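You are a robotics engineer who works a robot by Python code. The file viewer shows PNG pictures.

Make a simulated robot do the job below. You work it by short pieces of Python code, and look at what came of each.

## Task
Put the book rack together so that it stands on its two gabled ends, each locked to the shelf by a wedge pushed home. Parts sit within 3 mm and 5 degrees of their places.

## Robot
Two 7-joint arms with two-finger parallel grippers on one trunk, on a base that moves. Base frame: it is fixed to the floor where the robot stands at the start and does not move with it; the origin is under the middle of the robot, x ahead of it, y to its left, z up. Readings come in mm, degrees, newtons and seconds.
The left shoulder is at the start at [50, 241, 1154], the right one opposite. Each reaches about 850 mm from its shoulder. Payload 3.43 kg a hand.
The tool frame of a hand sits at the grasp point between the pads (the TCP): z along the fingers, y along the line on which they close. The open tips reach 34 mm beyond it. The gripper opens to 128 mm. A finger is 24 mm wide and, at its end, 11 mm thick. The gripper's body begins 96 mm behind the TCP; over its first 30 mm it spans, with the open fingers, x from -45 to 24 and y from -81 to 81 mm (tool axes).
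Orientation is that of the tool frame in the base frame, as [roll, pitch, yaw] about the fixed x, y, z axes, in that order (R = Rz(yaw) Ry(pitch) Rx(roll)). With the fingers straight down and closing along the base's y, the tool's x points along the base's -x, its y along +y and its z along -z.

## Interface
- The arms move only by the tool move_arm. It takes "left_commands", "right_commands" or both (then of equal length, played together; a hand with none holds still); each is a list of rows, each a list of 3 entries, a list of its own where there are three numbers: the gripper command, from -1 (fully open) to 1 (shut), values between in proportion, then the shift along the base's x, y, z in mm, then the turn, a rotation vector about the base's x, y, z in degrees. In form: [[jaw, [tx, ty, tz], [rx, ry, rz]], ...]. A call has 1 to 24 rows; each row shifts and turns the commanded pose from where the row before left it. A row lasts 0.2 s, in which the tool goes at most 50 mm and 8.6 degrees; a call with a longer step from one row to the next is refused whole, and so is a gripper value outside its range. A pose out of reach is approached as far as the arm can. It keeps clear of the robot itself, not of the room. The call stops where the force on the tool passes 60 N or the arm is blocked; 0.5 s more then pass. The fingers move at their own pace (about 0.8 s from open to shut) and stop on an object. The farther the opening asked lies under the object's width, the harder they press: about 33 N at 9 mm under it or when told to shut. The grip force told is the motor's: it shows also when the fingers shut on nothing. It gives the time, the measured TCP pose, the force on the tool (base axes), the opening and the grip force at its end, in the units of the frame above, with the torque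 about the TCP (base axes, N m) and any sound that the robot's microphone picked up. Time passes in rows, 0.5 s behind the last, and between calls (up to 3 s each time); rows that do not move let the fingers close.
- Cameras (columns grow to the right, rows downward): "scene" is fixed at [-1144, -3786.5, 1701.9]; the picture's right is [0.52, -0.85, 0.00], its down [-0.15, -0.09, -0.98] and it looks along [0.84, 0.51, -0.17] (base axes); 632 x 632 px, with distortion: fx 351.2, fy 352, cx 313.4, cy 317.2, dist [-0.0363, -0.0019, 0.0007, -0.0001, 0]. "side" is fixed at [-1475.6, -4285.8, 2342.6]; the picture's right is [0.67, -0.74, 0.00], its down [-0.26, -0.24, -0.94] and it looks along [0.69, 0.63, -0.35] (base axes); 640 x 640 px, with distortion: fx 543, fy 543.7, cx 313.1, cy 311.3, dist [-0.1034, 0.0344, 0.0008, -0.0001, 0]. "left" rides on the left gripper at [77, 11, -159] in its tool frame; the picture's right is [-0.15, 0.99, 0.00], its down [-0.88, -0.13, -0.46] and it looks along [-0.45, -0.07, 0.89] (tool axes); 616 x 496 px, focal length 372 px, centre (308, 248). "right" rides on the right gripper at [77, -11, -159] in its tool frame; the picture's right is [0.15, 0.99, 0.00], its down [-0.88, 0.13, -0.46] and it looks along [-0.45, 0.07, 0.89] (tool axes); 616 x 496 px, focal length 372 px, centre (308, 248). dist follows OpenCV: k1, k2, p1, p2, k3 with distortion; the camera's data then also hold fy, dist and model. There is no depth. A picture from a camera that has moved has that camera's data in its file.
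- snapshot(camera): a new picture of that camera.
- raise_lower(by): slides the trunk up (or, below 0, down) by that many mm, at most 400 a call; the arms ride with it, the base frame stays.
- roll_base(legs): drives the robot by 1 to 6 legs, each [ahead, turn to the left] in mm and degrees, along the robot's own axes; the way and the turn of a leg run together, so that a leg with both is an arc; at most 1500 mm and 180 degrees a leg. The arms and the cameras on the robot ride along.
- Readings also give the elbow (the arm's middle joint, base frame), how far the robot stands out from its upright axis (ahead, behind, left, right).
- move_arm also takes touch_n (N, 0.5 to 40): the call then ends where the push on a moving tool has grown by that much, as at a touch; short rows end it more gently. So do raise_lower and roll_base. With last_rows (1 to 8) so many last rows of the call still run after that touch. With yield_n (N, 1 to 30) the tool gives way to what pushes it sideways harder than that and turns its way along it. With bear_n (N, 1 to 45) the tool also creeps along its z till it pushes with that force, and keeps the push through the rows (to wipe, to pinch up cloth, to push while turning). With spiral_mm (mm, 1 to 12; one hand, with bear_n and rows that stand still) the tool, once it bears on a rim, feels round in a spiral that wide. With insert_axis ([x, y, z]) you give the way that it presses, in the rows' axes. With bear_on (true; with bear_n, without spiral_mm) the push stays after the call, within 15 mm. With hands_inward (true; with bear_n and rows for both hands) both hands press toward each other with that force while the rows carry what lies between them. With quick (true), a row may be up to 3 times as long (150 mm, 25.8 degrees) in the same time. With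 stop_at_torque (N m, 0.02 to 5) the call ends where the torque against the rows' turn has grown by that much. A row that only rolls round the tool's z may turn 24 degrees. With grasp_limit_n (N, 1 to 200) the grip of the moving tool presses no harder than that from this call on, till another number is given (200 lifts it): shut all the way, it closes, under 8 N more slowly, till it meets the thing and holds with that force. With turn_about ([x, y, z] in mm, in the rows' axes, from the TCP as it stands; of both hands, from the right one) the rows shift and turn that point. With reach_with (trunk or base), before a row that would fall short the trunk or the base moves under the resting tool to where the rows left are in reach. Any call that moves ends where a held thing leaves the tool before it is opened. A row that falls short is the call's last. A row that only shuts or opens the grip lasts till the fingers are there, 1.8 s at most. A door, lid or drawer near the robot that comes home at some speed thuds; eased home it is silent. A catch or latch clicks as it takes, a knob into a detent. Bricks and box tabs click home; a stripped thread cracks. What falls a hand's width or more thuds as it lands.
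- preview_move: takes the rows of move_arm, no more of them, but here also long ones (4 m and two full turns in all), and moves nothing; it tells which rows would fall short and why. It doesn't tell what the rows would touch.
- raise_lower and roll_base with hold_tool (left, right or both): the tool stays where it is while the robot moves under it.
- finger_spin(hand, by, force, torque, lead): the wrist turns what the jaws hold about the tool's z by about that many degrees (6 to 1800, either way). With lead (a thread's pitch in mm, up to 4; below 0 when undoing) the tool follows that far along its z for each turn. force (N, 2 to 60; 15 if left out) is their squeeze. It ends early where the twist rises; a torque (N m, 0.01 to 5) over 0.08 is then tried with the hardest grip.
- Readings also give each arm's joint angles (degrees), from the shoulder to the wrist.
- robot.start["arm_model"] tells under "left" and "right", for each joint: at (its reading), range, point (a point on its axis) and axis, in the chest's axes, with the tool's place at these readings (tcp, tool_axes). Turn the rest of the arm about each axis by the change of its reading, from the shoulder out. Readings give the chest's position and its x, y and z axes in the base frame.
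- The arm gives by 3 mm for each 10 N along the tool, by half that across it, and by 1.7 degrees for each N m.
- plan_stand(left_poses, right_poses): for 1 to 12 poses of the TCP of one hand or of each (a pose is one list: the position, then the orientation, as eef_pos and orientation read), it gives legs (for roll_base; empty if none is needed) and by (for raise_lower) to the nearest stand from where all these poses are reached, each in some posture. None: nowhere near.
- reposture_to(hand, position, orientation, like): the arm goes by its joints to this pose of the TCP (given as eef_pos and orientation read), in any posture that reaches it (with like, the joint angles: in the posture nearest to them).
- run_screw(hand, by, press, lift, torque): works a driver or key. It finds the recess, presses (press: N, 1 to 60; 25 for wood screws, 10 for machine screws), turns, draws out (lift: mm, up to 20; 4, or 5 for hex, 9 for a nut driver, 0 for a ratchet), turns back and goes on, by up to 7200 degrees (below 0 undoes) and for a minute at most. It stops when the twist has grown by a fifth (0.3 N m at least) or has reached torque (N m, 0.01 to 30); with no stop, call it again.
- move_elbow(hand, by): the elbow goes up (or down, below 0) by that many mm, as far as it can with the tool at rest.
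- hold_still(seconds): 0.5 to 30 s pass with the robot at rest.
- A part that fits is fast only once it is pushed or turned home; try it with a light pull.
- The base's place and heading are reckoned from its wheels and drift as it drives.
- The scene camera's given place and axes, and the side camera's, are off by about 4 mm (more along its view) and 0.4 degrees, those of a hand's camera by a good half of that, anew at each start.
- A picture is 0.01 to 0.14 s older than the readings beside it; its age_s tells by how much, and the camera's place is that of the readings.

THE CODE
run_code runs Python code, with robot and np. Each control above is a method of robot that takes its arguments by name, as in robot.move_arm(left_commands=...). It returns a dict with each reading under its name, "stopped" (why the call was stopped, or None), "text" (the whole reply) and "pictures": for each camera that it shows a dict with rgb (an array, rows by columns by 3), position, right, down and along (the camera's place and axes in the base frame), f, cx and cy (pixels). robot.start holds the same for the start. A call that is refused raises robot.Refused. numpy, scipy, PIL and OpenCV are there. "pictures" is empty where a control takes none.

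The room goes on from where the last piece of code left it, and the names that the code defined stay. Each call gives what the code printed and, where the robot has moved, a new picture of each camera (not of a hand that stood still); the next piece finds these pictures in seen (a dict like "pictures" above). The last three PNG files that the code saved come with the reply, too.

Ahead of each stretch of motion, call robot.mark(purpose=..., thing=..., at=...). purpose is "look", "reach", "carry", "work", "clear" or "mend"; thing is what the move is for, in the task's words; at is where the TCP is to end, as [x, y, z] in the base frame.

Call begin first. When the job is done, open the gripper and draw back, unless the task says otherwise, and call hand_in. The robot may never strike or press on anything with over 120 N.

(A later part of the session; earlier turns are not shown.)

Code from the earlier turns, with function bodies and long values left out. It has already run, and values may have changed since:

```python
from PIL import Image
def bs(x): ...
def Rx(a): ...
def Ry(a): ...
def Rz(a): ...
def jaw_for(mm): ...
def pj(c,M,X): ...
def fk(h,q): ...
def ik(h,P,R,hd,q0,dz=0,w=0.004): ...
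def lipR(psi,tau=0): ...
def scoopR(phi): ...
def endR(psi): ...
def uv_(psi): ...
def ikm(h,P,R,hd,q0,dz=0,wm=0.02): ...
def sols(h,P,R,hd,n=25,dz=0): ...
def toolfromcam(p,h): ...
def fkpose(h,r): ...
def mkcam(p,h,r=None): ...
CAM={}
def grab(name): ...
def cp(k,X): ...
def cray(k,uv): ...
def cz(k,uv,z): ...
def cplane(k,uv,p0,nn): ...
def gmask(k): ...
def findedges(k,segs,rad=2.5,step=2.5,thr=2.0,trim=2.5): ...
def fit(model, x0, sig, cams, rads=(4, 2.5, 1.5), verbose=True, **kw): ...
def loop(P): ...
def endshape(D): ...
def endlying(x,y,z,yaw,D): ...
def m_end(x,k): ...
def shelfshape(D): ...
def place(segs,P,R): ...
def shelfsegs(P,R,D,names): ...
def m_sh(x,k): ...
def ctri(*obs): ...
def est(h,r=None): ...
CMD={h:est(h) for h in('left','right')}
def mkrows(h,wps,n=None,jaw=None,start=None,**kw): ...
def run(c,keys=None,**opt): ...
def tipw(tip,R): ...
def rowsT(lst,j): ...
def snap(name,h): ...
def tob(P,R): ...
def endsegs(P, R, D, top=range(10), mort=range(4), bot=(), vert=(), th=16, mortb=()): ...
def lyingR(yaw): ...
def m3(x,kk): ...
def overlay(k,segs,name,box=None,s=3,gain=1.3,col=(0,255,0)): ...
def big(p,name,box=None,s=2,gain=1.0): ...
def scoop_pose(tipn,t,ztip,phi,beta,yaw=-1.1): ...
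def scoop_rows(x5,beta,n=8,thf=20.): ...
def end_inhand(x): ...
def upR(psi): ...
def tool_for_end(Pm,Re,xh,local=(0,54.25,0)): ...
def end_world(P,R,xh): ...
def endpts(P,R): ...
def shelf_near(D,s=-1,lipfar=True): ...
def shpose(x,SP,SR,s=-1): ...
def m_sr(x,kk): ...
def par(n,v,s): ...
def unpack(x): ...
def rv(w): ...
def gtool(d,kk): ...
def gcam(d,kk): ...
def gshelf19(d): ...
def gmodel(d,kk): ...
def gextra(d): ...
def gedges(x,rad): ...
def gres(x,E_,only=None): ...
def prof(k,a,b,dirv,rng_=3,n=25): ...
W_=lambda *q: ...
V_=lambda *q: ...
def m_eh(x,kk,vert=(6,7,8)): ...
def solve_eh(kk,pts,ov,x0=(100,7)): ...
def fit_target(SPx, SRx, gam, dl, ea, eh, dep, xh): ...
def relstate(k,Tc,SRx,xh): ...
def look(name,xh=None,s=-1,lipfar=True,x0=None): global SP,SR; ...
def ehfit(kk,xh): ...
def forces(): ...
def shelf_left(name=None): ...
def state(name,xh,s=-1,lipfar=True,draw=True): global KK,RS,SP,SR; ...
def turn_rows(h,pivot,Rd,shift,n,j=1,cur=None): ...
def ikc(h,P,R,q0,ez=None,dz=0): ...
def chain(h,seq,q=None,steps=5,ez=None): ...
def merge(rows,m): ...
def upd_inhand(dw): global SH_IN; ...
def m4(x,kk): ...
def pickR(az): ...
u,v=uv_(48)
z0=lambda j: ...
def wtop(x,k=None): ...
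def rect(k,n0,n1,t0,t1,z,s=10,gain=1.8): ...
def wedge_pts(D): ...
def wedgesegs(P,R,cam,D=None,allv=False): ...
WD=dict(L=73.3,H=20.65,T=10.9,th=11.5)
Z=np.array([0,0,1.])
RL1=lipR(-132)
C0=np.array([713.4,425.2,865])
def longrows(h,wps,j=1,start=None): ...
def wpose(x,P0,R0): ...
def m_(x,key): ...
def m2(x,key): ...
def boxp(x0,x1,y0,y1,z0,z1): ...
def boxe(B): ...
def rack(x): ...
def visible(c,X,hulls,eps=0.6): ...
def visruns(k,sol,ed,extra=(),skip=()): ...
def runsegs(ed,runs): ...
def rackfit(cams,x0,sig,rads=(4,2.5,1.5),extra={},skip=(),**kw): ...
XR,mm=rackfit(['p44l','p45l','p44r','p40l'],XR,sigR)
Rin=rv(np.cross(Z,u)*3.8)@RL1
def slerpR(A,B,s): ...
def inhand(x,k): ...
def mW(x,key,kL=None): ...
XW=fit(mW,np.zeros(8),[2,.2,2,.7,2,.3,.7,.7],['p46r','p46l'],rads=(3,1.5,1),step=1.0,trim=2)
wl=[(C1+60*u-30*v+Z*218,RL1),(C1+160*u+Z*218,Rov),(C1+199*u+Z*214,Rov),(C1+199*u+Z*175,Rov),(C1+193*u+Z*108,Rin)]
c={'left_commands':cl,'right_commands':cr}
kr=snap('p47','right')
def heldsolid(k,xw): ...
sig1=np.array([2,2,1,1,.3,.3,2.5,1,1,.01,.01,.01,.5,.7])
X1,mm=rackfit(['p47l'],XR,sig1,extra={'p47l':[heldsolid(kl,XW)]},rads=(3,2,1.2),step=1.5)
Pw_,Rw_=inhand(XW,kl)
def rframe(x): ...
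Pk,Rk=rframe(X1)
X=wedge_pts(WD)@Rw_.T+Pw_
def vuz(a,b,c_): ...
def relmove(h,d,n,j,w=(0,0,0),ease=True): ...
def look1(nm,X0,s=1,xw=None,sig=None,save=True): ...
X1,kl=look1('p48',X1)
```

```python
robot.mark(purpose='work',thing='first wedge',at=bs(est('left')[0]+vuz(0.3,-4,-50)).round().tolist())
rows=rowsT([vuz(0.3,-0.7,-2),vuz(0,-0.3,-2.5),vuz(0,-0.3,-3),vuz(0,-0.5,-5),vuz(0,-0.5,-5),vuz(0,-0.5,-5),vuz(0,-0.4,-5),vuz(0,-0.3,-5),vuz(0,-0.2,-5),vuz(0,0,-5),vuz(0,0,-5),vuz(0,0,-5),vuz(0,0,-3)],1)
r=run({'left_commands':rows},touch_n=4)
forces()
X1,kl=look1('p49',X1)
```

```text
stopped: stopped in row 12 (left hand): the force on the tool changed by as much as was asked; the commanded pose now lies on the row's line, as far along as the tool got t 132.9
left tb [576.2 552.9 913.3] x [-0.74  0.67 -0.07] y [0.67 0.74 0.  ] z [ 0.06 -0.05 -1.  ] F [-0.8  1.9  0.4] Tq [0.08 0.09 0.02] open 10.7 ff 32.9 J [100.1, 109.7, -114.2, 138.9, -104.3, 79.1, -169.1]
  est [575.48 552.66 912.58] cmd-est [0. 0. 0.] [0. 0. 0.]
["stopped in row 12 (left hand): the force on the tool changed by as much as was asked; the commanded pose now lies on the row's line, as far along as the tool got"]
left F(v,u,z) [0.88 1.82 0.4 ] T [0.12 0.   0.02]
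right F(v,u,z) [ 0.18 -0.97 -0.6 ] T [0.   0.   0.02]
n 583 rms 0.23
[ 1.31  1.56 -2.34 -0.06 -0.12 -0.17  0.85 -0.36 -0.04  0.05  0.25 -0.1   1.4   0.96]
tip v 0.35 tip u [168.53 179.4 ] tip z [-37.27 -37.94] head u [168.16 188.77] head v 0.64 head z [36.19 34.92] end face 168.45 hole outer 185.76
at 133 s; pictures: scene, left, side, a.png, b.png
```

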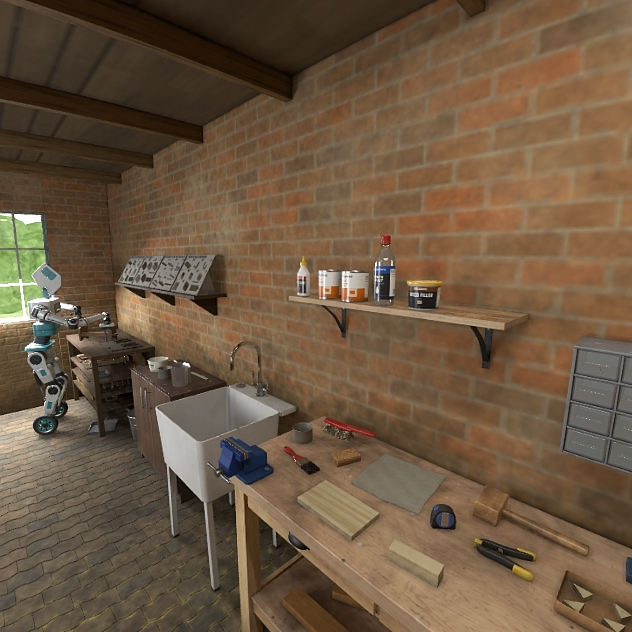

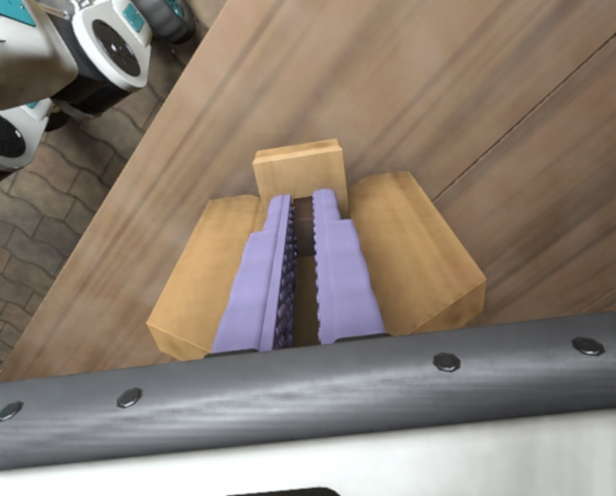

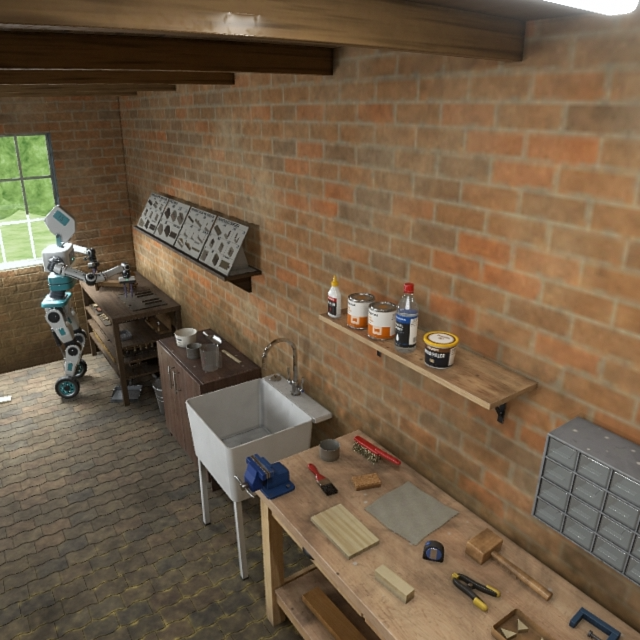

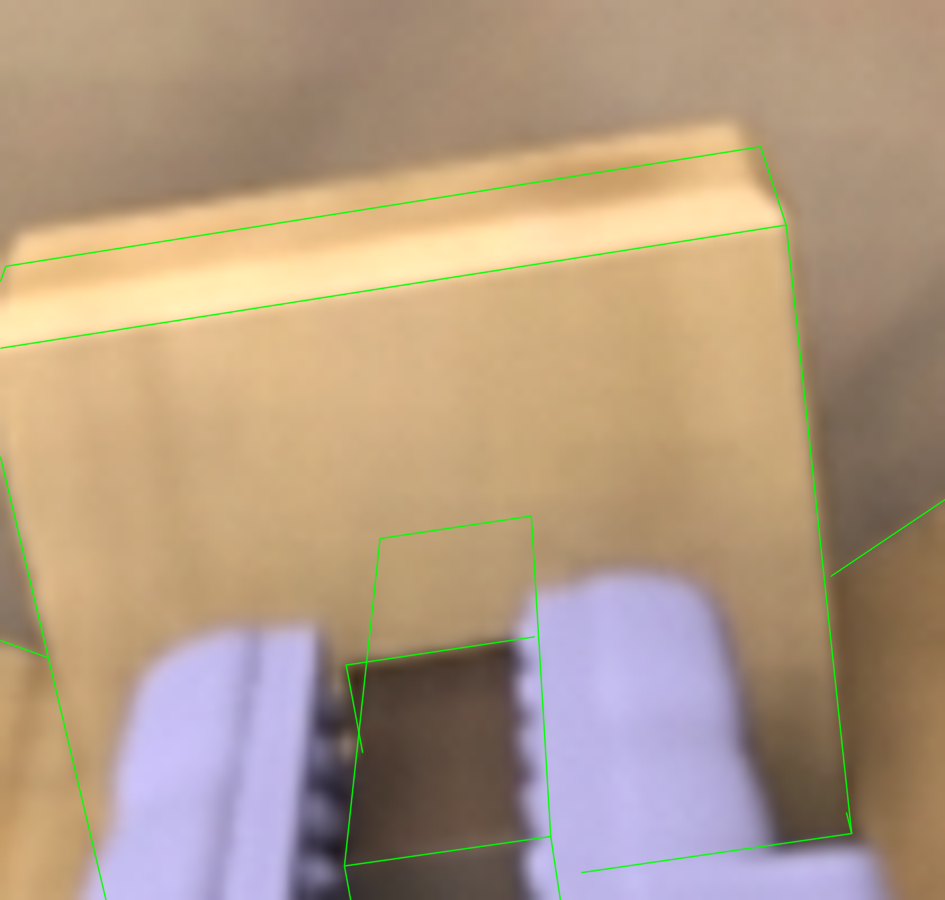

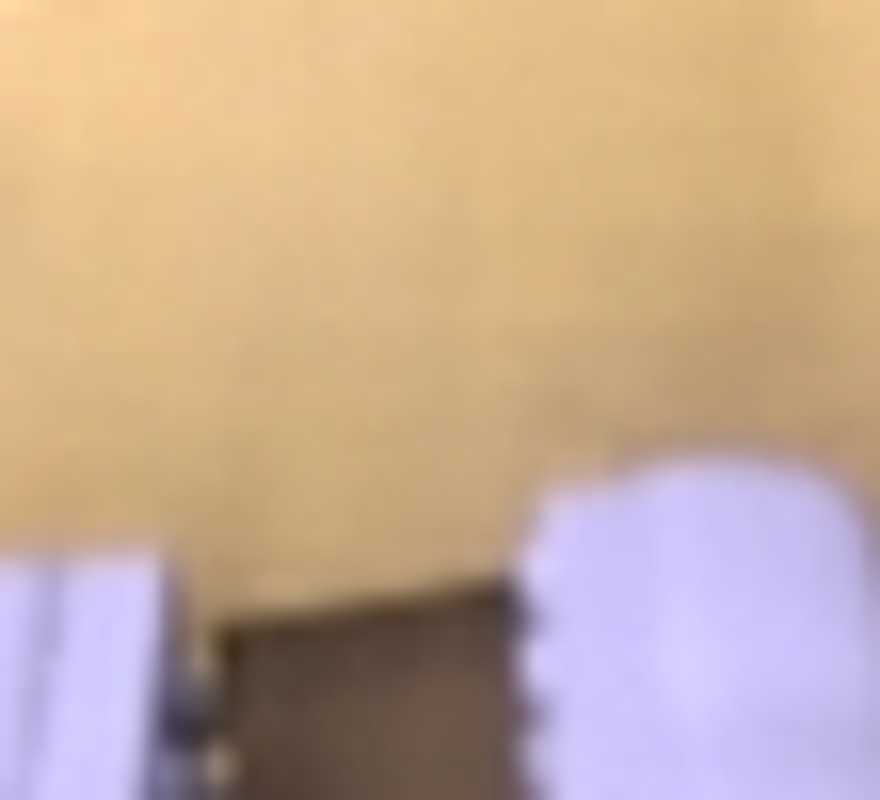

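```python
robot.mark(purpose='work',thing='first wedge',at=bs(est('left')[0]+vuz(0,0,-10)).round().tolist())
rows=rowsT([vuz(0,0,-3)]*9,1)
r=run({'left_commands':rows},touch_n=30)
forces();print([ (k_,r[k_]) for k_ in r if k_ not in('text','pictures') and not k_.startswith(('left','right','chest'))])
X1,kl=look1('p50',X1)
```

```text
stopped: stopped in row 9 (left hand): the force on the tool changed by as much as was asked; the commanded pose now lies on the row's line, as far along as the tool got t 135.4
left tb [575.8 549.6 898.2] x [-0.73  0.67 -0.08] y [0.68 0.74 0.01] z [ 0.07 -0.05 -1.  ] F [-1.6  2.1  2.4] Tq [0.   0.04 0.05] open 10.7 ff 32.4 J [97.6, 109.0, -115.9, 138.7, -107.5, 75.2, -168.0]
  est [575.36 550.16 897.84] cmd-est [0. 0. 0.] [0. 0. 0.]
["stopped in row 9 (left hand): the force on the tool changed by as much as was asked; the commanded pose now lies on the row's line, as far along as the tool got"]
left F(v,u,z) [0.45 2.6  2.4 ] T [0.03 0.03 0.05]
right F(v,u,z) [0.2  0.47 0.6 ] T [ 0.    0.   -0.01]
[('stopped', "stopped in row 9 (left hand): the force on the tool changed by as much as was asked; the commanded pose now lies on the row's line, as far along as the tool got"), ('t', 135.4), ('trunk travel left (down, up)', [-383.0, 18.0]), ('robot x, y, heading', [254.6, 225.1, -36.1]), ('stands out', [660.0, 280.0, 606.0, 366.0]), ('stops so far', 1), ('stopped in row 9 (left hand)', "the force on the tool changed by as much as was asked; the commanded pose now lies on the row's line, as far along as the tool got")]
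n 506 rms 0.2
[-0.25  0.61 -2.89 -0.24 -0.05 -0.02  0.66 -0.06 -0.08  0.05  0.25 -0.1   1.57  1.  ]
tip v 0.07 tip u [166.83 177.7 ] tip z [-51.62 -52.45] head u [167.53 188.12] head v -0.25 head z [21.84 20.27] end face 168.26 hole outer 185.8
at 135 s; pictures: scene, left, side, a.png, b.png
```

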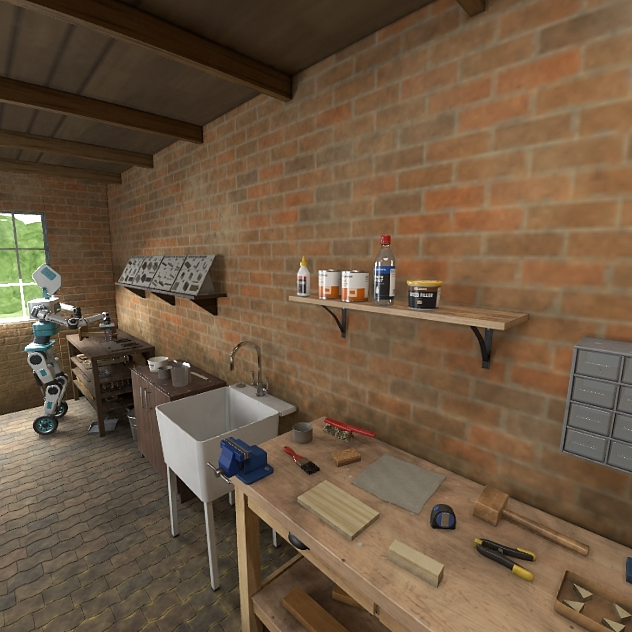

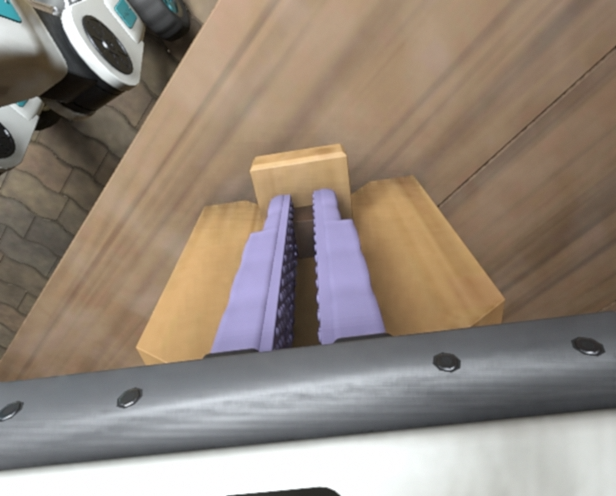

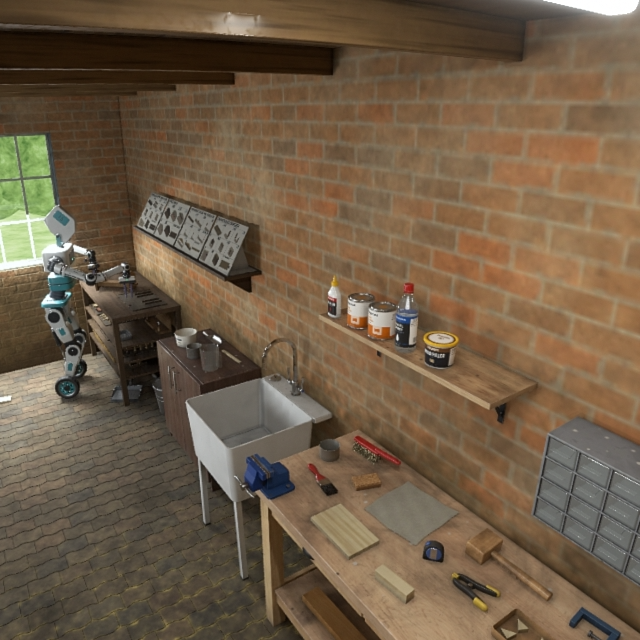

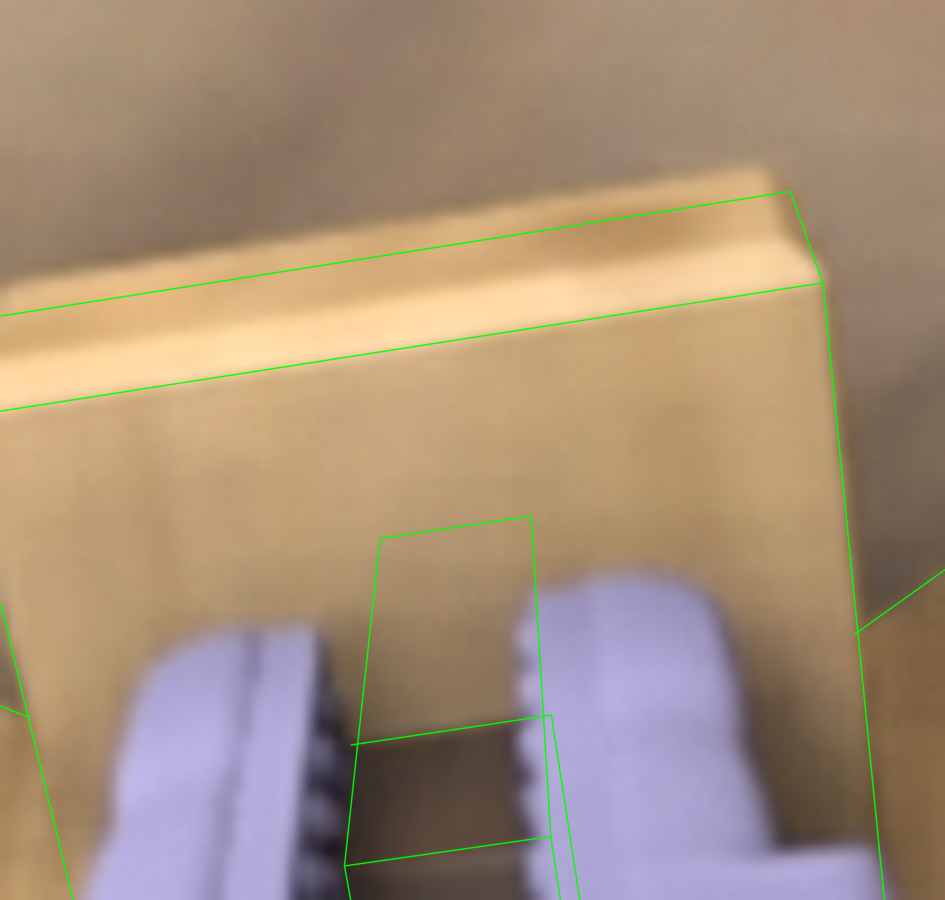

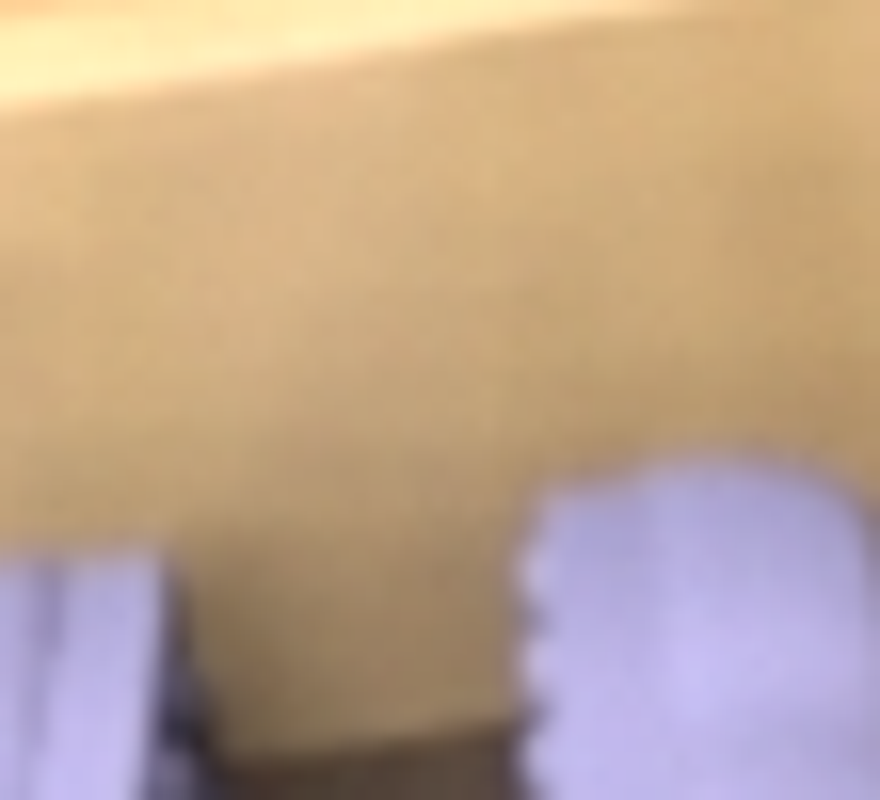

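```python
robot.mark(purpose='work',thing='first wedge',at=bs(est('left')[0]+vuz(0,1,22)).round().tolist())
jo=jaw_for(24)
r=run({'left_commands':z0(jo)+rowsT([vuz(0,0.5,7),vuz(0,0.3,10),vuz(0,0,5)],jo)})
kl=snap('p51','left');big(kl,'a.png',(240,130,370,260),8,1.4)
forces()
```

```text
stopped: None t 138.0
left tb [574.4 552.3 919. ] x [-0.74  0.67 -0.07] y [0.67 0.74 0.  ] z [ 0.06 -0.05 -1.  ] F [-0.1  0.2 -1.6] Tq [-0.03  0.03  0.01] open 24.0 ff 0.0 J [98.5, 109.9, -111.4, 139.7, -103.1, 79.5, -168.9]
  est [573.8  551.52 918.79] cmd-est [ 0.97 -0.82  1.05] [ 0.03 -0.71 -0.12]
left F(v,u,z) [ 0.03  0.22 -1.6 ] T [0.01 0.04 0.01]
right F(v,u,z) [ 0.8  -0.43 -0.1 ] T [-0.01  0.03  0.01]
at 138 s; pictures: scene, left, side, a.png
```

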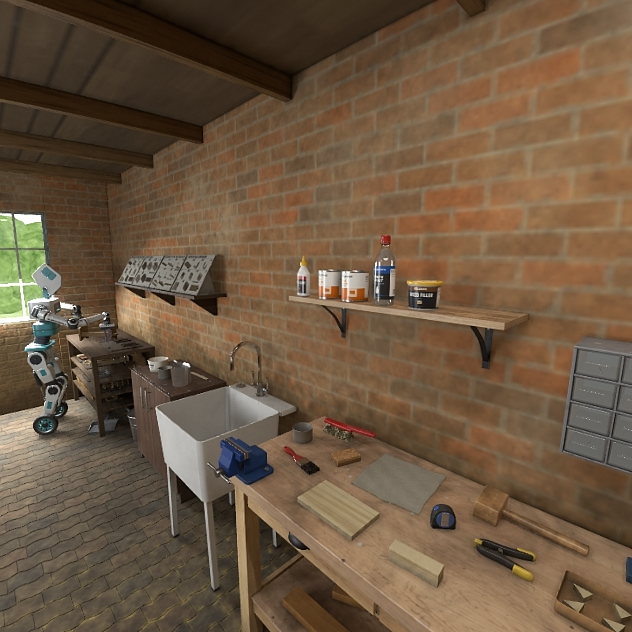

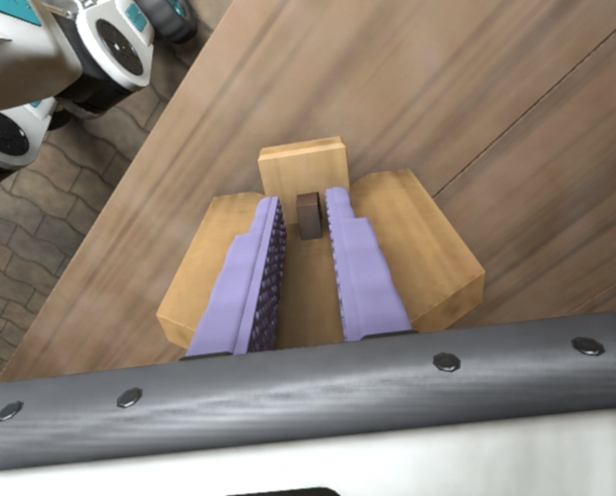

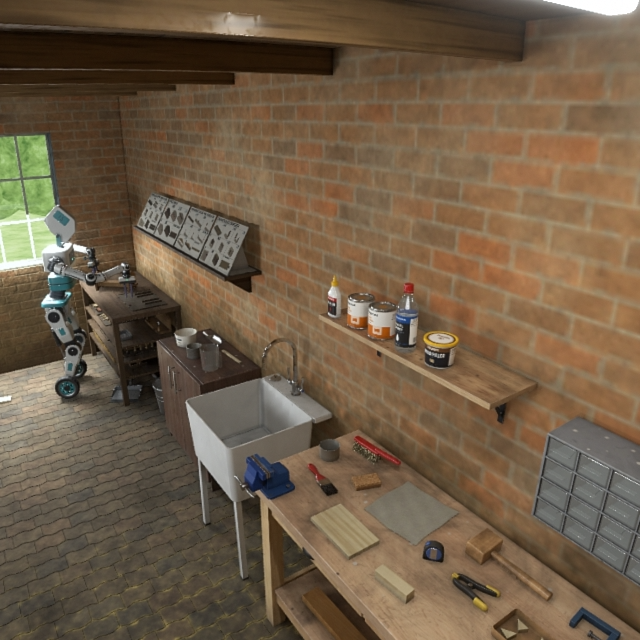

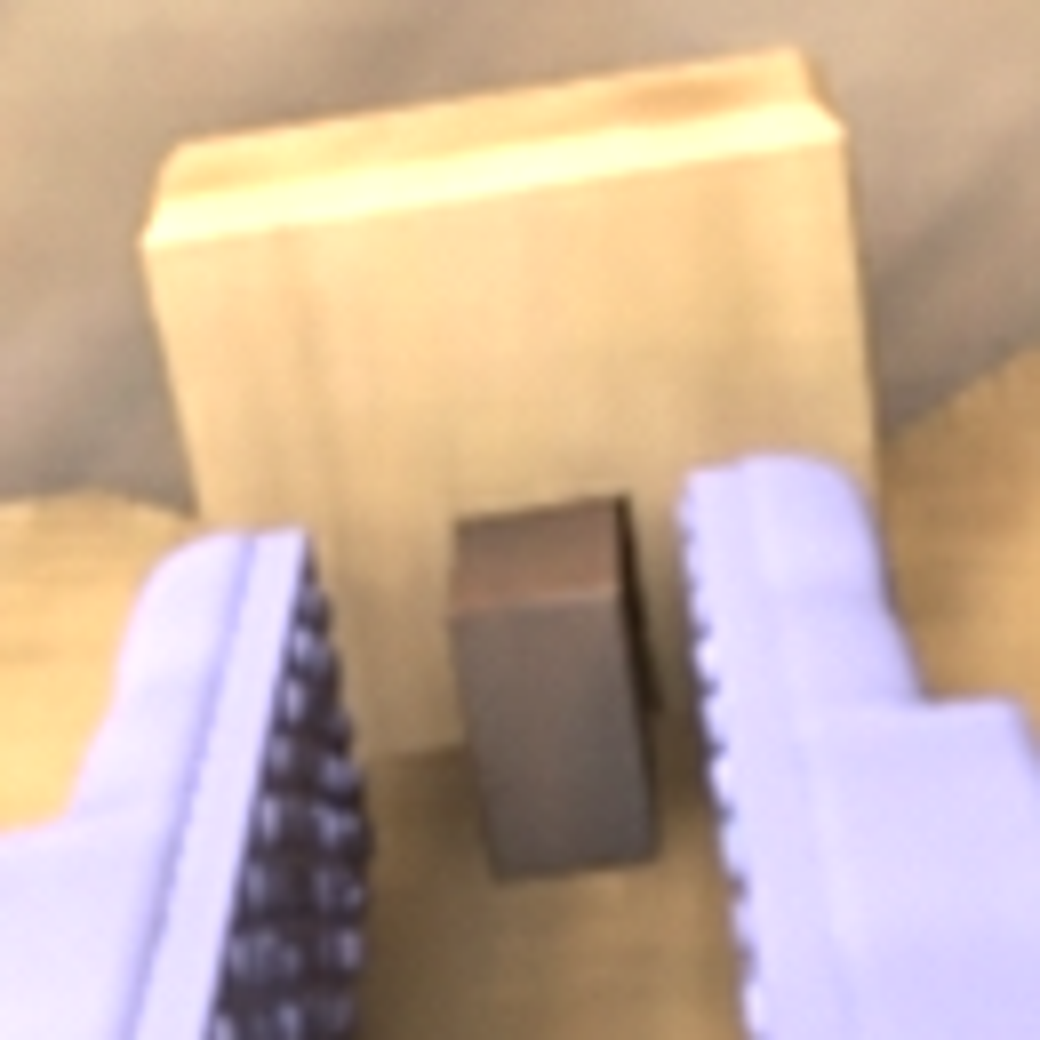

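```python
def wedge_in_rack(X,w,s=1):
    # w: dv, inner side off the end's face, head height, tilt error
    Pk,Rk=rframe(X);a=np.radians(3.8+w[3]);xw=np.array([0,s*np.sin(a),np.cos(a)]);zw=np.array([s,0,0.]);yw=np.cross(zw,xw)
    face=167.6+X[6 if s==1 else 9]
    P=np.array([w[0],s*(face+w[1]+WD['H']/2*np.cos(a)),w[2]])
    return Pk+Rk@P,Rk@np.stack([xw,yw,zw],1)
def fitw(keys,X0,w0,s=1,sig=None,sw=(1,.5,3,.3),show_=True,box=(255,125,360,255),sc=8):
    def geo(x):
        sol,ed=rack(x[:14]);P,R=wedge_in_rack(x[:14],x[14:],s);W=wedge_pts(WD)@R.T+P
        Pk,Rk=rframe(x[:14]);zz=(W-Pk)@Rk[:,2]
        e=[(W[a],W[b],'w') for a,b in[(0,1),(1,5),(5,4),(4,0)]]
        for a,b in[(0,3),(1,2),(4,7),(5,6)]:
            f0=zz[a]/(zz[a]-zz[b]);f1=(zz[a]+17.6)/(zz[a]-zz[b]);e+=[(W[a],W[a]+f0*(W[b]-W[a]),'w'),(W[a]+f1*(W[b]-W[a]),W[b],'w')]
        e+=[(W[a],W[b],'w') for a,b in[(2,3),(3,7),(7,6),(6,2)]]
        return sol+[W],ed+e
    x0=np.r_[X0,w0];sol,ed=geo(x0);VR={k:visruns(CAM[k],sol,ed) for k in keys}
    mm=lambda x,k:runsegs(geo(x)[1],VR[k])
    x=fit(mm,x0,np.r_[sig1 if sig is None else sig,sw],keys,(2.5,1.5,1.2),step=1.2,trim=2);print(x[:14].round(2),'wedge',x[14:].round(2))
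    if show_: overlay(keys[0],mm(x,keys[0]),'a.png',box,sc,1.15)
    return x[:14],x[14:]
X1,w1=fitw(['p51l'],X1,[0,0,21,0])
Pk,Rk=rframe(X1);print('tips over tenon',((kl['P']+kl['R']@np.array([[-12,0,33.4],[12,0,33.4]]).T.T[0]-Pk)@Rk).round(1),((kl['P']+kl['R']@np.array([12,0,33.4])-Pk)@Rk).round(1))
```

```text
n 802 rms 0.31
[ 0.89  1.47 -3.36 -0.17 -0.02  0.31  0.5   0.19  0.02  0.05  0.25 -0.1   1.41  1.  ] wedge [-0.64 -0.23 23.4  -0.14]
tips over tenon [ -1.6 172.4  24.3] [ -1.5 196.3  22.4]
at 138 s; pictures: a.png
```

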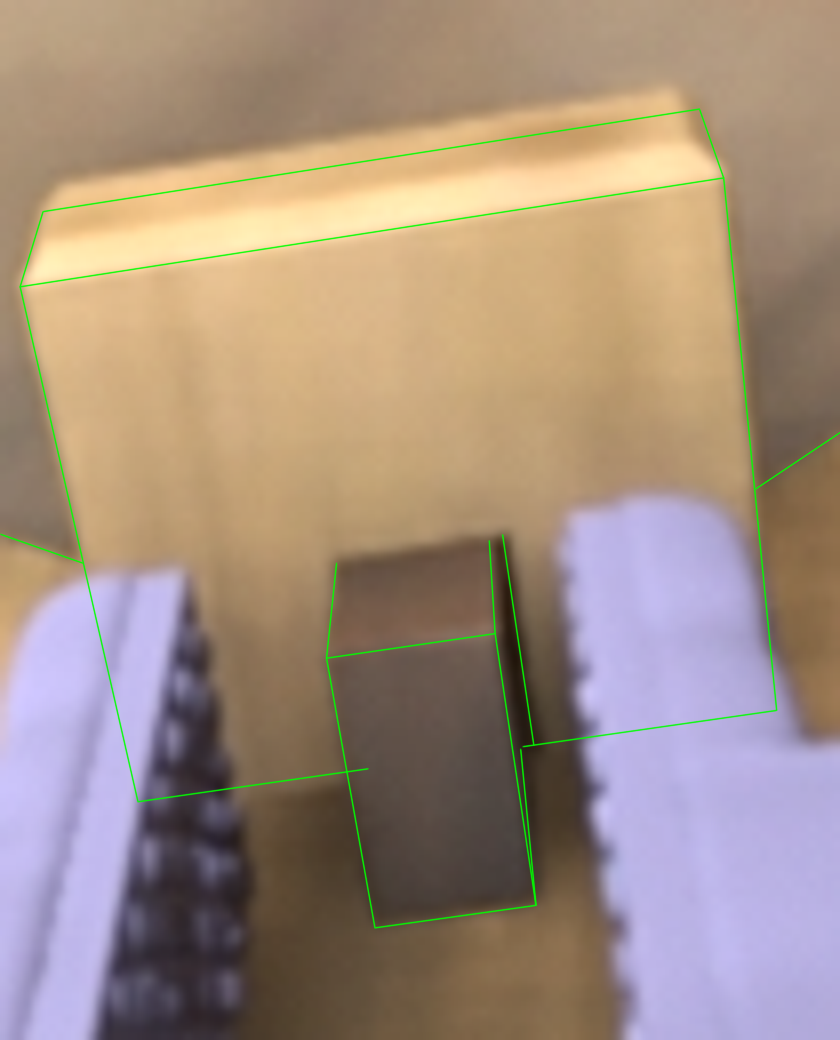

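```python
robot.mark(purpose='work',thing='first wedge',at=bs(est('left')[0]+vuz(1,-1.5,-3)).round().tolist())
r=run({'left_commands':rowsT([vuz(1,-1.5,3)],jo)+z0(1)})
z_before=est('left')[0][2]
r=run({'left_commands':rowsT([vuz(0,0,-2.5)]*9,1)},touch_n=35)
forces()
kl=snap('p52','left');big(kl,'b.png',(240,130,370,260),8,1.4)
X1b,mm=rackfit(['p52l'],X1,sig1,rads=(3,2,1.2),step=1.5,skip=('hole1',));print(X1b.round(2))
Pk,Rk=rframe(X1b);print('tip over tenon',((kl['P']+kl['R']@np.array([-4,0,33.4])-Pk)@Rk).round(1))
```

```text
stopped: None t 138.9
left tb [577.8 550.5 921.9] x [-0.74  0.67 -0.07] y [0.67 0.74 0.  ] z [ 0.06 -0.05 -1.  ] F [0.2 0.4 0.5] Tq [0.01 0.02 0.  ] open 0.0 ff 26.2 J [98.7, 109.4, -110.9, 139.3, -102.4, 79.9, -168.8]
  est [576.7  550.29 921.42] cmd-est [-0.15  0.14  1.42] [ 0.05 -0.76 -0.17]
stopped: stopped in row 8 (left hand): the force on the tool changed by as much as was asked; the commanded pose now lies on the row's line, as far along as the tool got t 140.9
left tb [578.6 551.2 919.7] x [-0.74  0.67 -0.07] y [0.67 0.74 0.01] z [ 0.06 -0.04 -1.  ] F [2.  0.7 3.8] Tq [ 0.09 -0.09  0.02] open 0.0 ff 26.0 J [97.4, 109.2, -110.4, 139.0, -102.9, 79.1, -168.7]
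  est [577.78 551.32 919.05] cmd-est [0. 0. 0.] [0. 0. 0.]
["stopped in row 8 (left hand): the force on the tool changed by as much as was asked; the commanded pose now lies on the row's line, as far along as the tool got"]
left F(v,u,z) [ 1.85 -1.02  3.8 ] T [-0.   -0.13  0.02]
right F(v,u,z) [-0.13  1.06  0.  ] T [0.01 0.   0.01]
n 639 rms 0.3
[ 0.87  1.48 -3.24 -0.21 -0.07  0.51  0.28  0.41  0.02  0.05  0.25 -0.1   0.97  1.  ]
tip over tenon [  1.7 177.6  23.4]
at 141 s; pictures: scene, left, side, b.png
```

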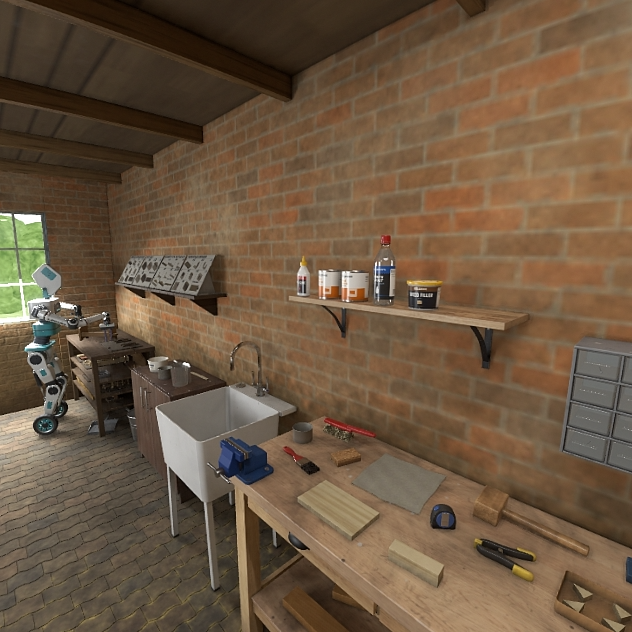

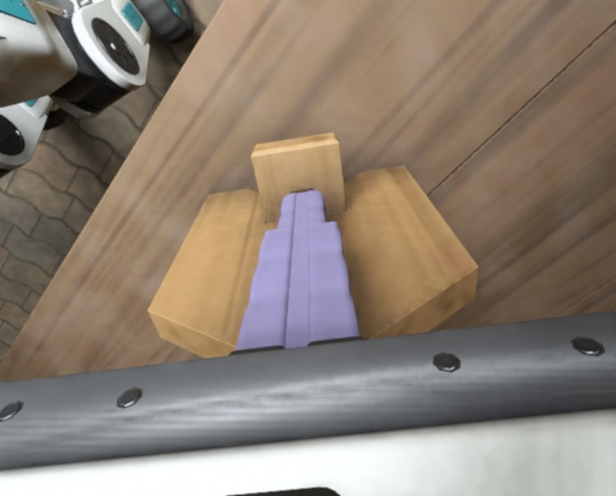

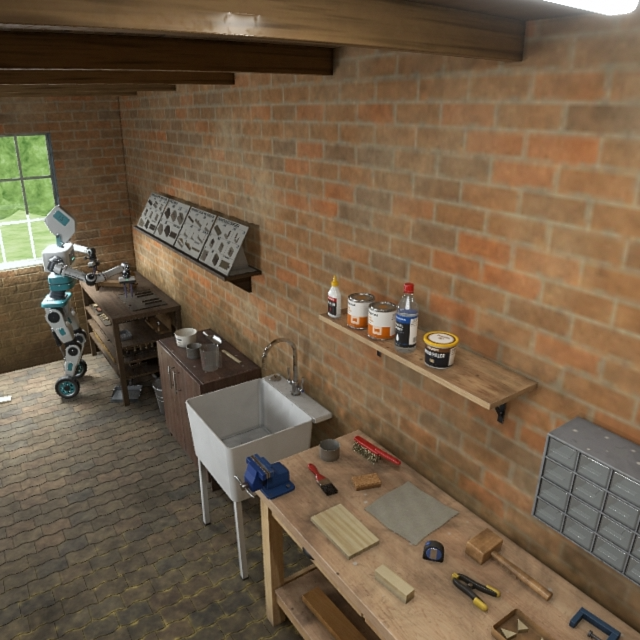

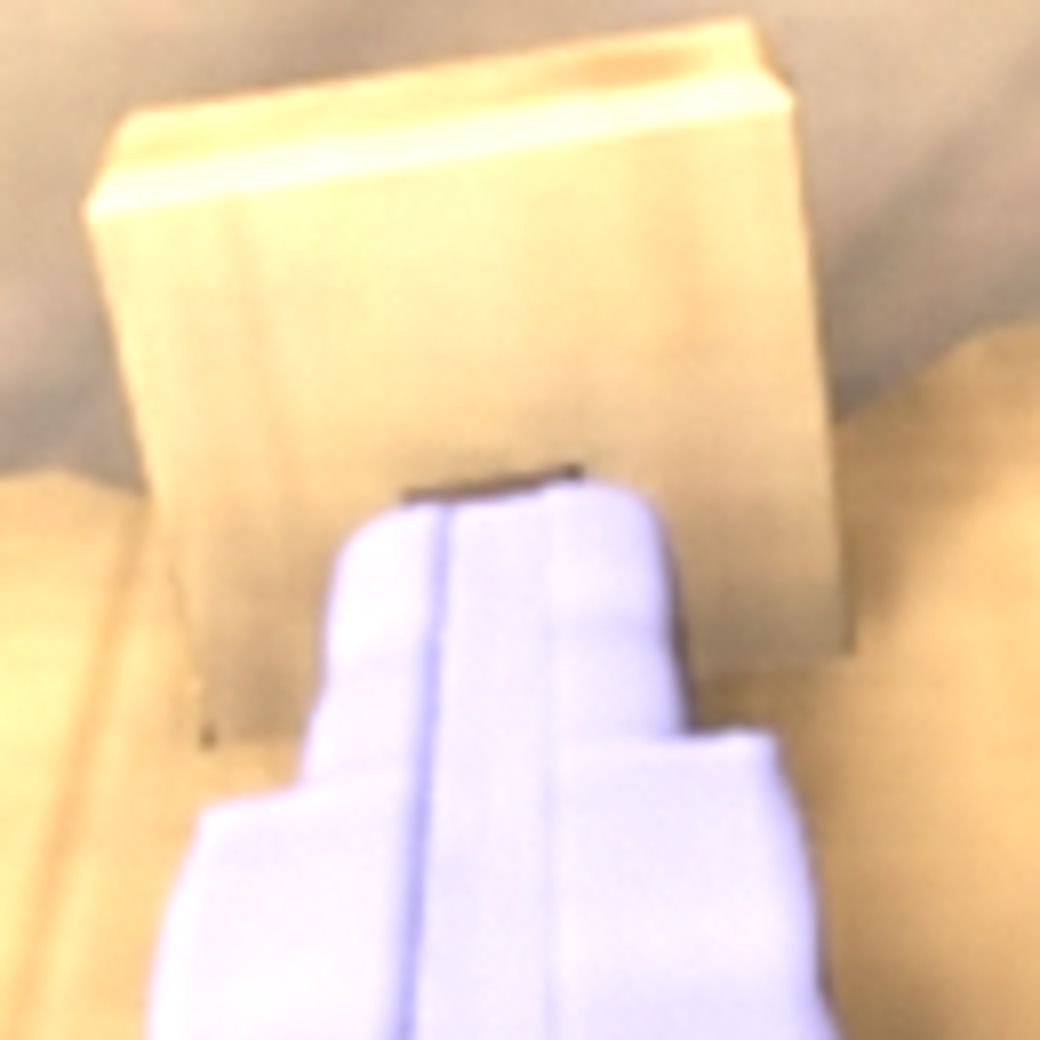

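```python
kr=snap('p52','right')
def m_(x,key):
    X=wedge_pts(WD)@pickR(x[2]).T+[x[0],x[1],x[3]-5.75]
    return [(X[a],X[b]) for a,b in[(0,1),(1,2),(2,3),(3,0),(4,5)]]
x=fit(m_,[672.75,-132.2,-106.9,818.6],[3,3,3,.3],['p52r','p47r'],rads=(4,2,1.2),step=1.2,thr=0.8);print(x.round(2));xw2=x
im=rect(kr,635,725,-150,-45,811,10,2.2);Image.fromarray(im).save('b.png')
overlay('p52r',m_(x,'p52r'),'a.png',(280,100,370,240),7,2.2)
```

```text
n 434 rms 0.27
[ 672.98 -132.12 -106.55  818.89]
at 141 s; pictures: b.png, a.png
```

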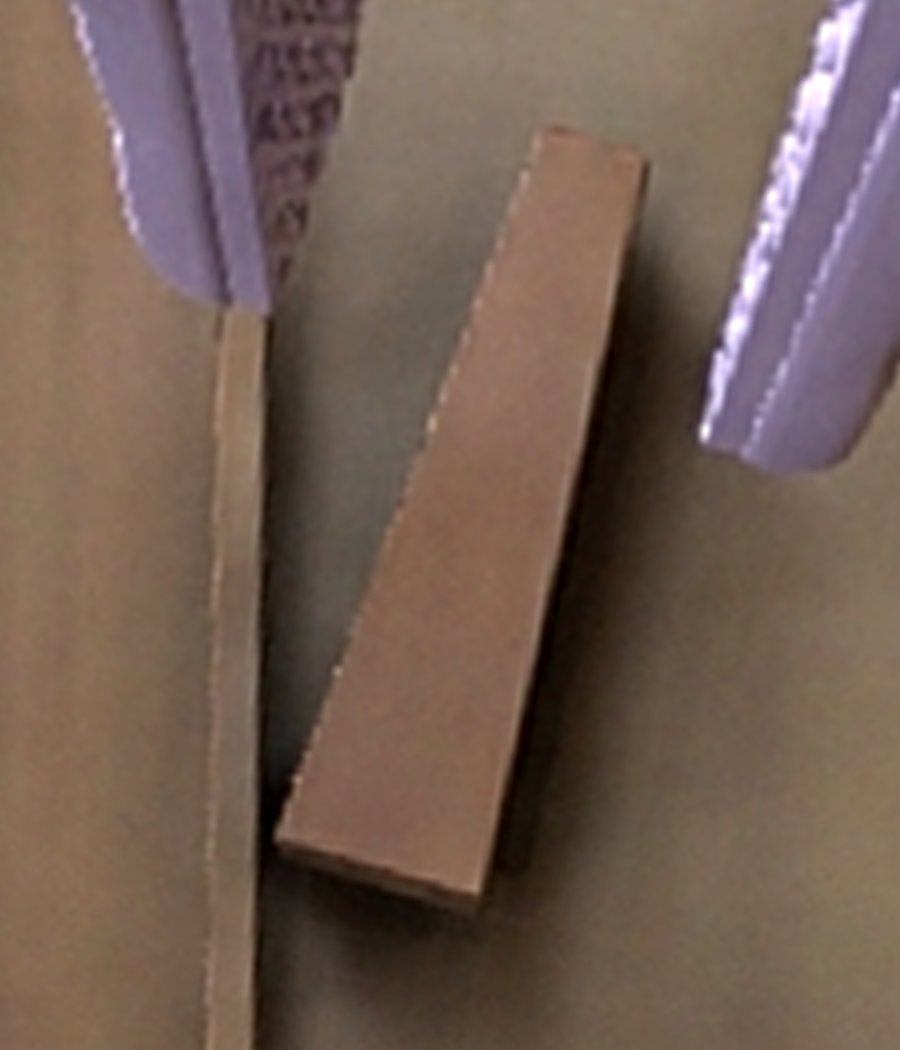

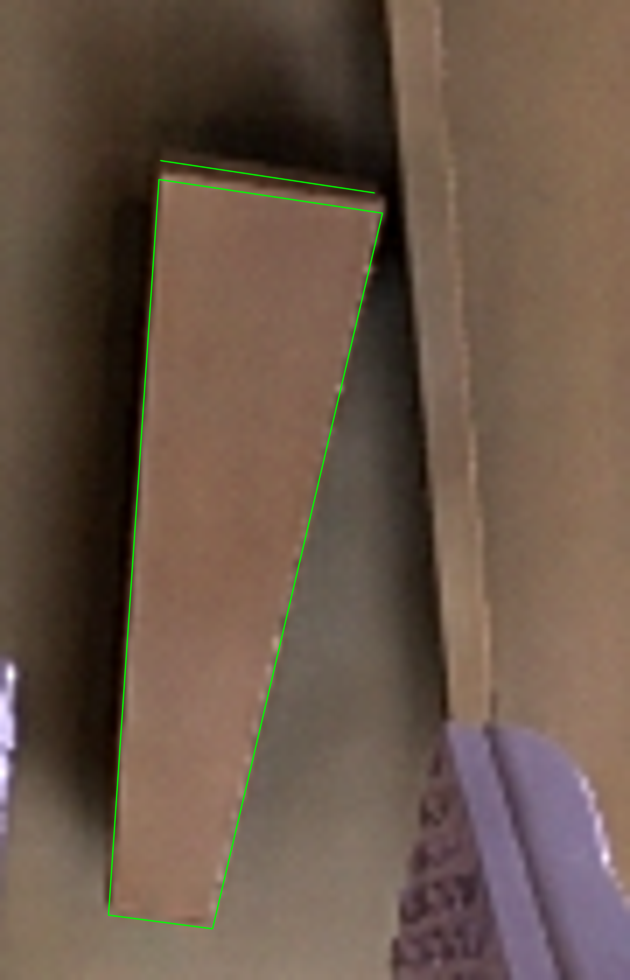

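```python
az2=xw2[2];a2=np.array([np.cos(np.radians(az2)),np.sin(np.radians(az2)),0]);R2=pickR(az2)
Pg2=np.array([xw2[0],xw2[1],844.3])-45*a2-0.9*R2[:,1];print(Pg2,R2[:,1])
CMD['right']=est('right');CMD['left']=est('left')
C1=rframe(X1b)[0]
wl=[(CMD['left'][0]+vuz(0,2,30),Rin),(C1+186*u+Z*160,Rin),(C1+165*u+Z*182,Rin),(C1+70*u-22*v+Z*186,RL1)]
cl=mkrows('left',wl,None,1,vmax=36);n=len(cl);print(n)
cr=mkrows('right',[(Pg2+Z*22,R2),(Pg2,R2)],n-1,jaw_for(25))+z0(jaw_for(25))
c={'left_commands':cl,'right_commands':cr}
t_=robot.preview_move(**c)['text'];print(t_)
if t_.startswith('every row'):
    robot.mark(purpose='reach',thing='second wedge',at=bs(Pg2).round().tolist())
    r=run(c)
    kl=snap('p53','left');kr=snap('p53','right')
    big(kl,'a.png',(150,0,550,200),3,1.5);big(kr,'b.png',(220,110,420,310),5,2.0)
```

```text
[686.66 -89.24 844.3 ] [-0.96  0.28  0.  ]
8
every row is in reach
stopped: None t 143.1
left tb [ 643.7  457.6 1047.2] x [-0.75  0.67  0.  ] y [ 0.67  0.75 -0.  ] z [-0.01 -0.   -1.  ] F [-0.7  0.  -0.1] Tq [-0.01 -0.    0.02] open 0.0 ff 25.7 J [103.4, 78.1, -89.9, 124.4, -79.8, 99.4, -152.2]
right tb [688.  -88.6 843.5] x [-0.29 -0.96  0.  ] y [-0.96  0.29  0.  ] z [-0.  0. -1.] F [ 0.6 -0.5 -0.6] Tq [0.02 0.01 0.01] open 25.4 ff 0.1 J [60.1, 10.3, -49.8, 50.7, -133.8, 93.9, 112.4]
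  est [ 643.48  457.9  1048.46] cmd-est [ 2.67 -0.57 -0.7 ] [ 0.02 -0.33 -0.29]
  est [688.   -89.22 843.42] cmd-est [-1.34 -0.02  0.88] [-0.02  0.04  0.23]
at 143 s; pictures: scene, right, left, side, a.png, b.png
```

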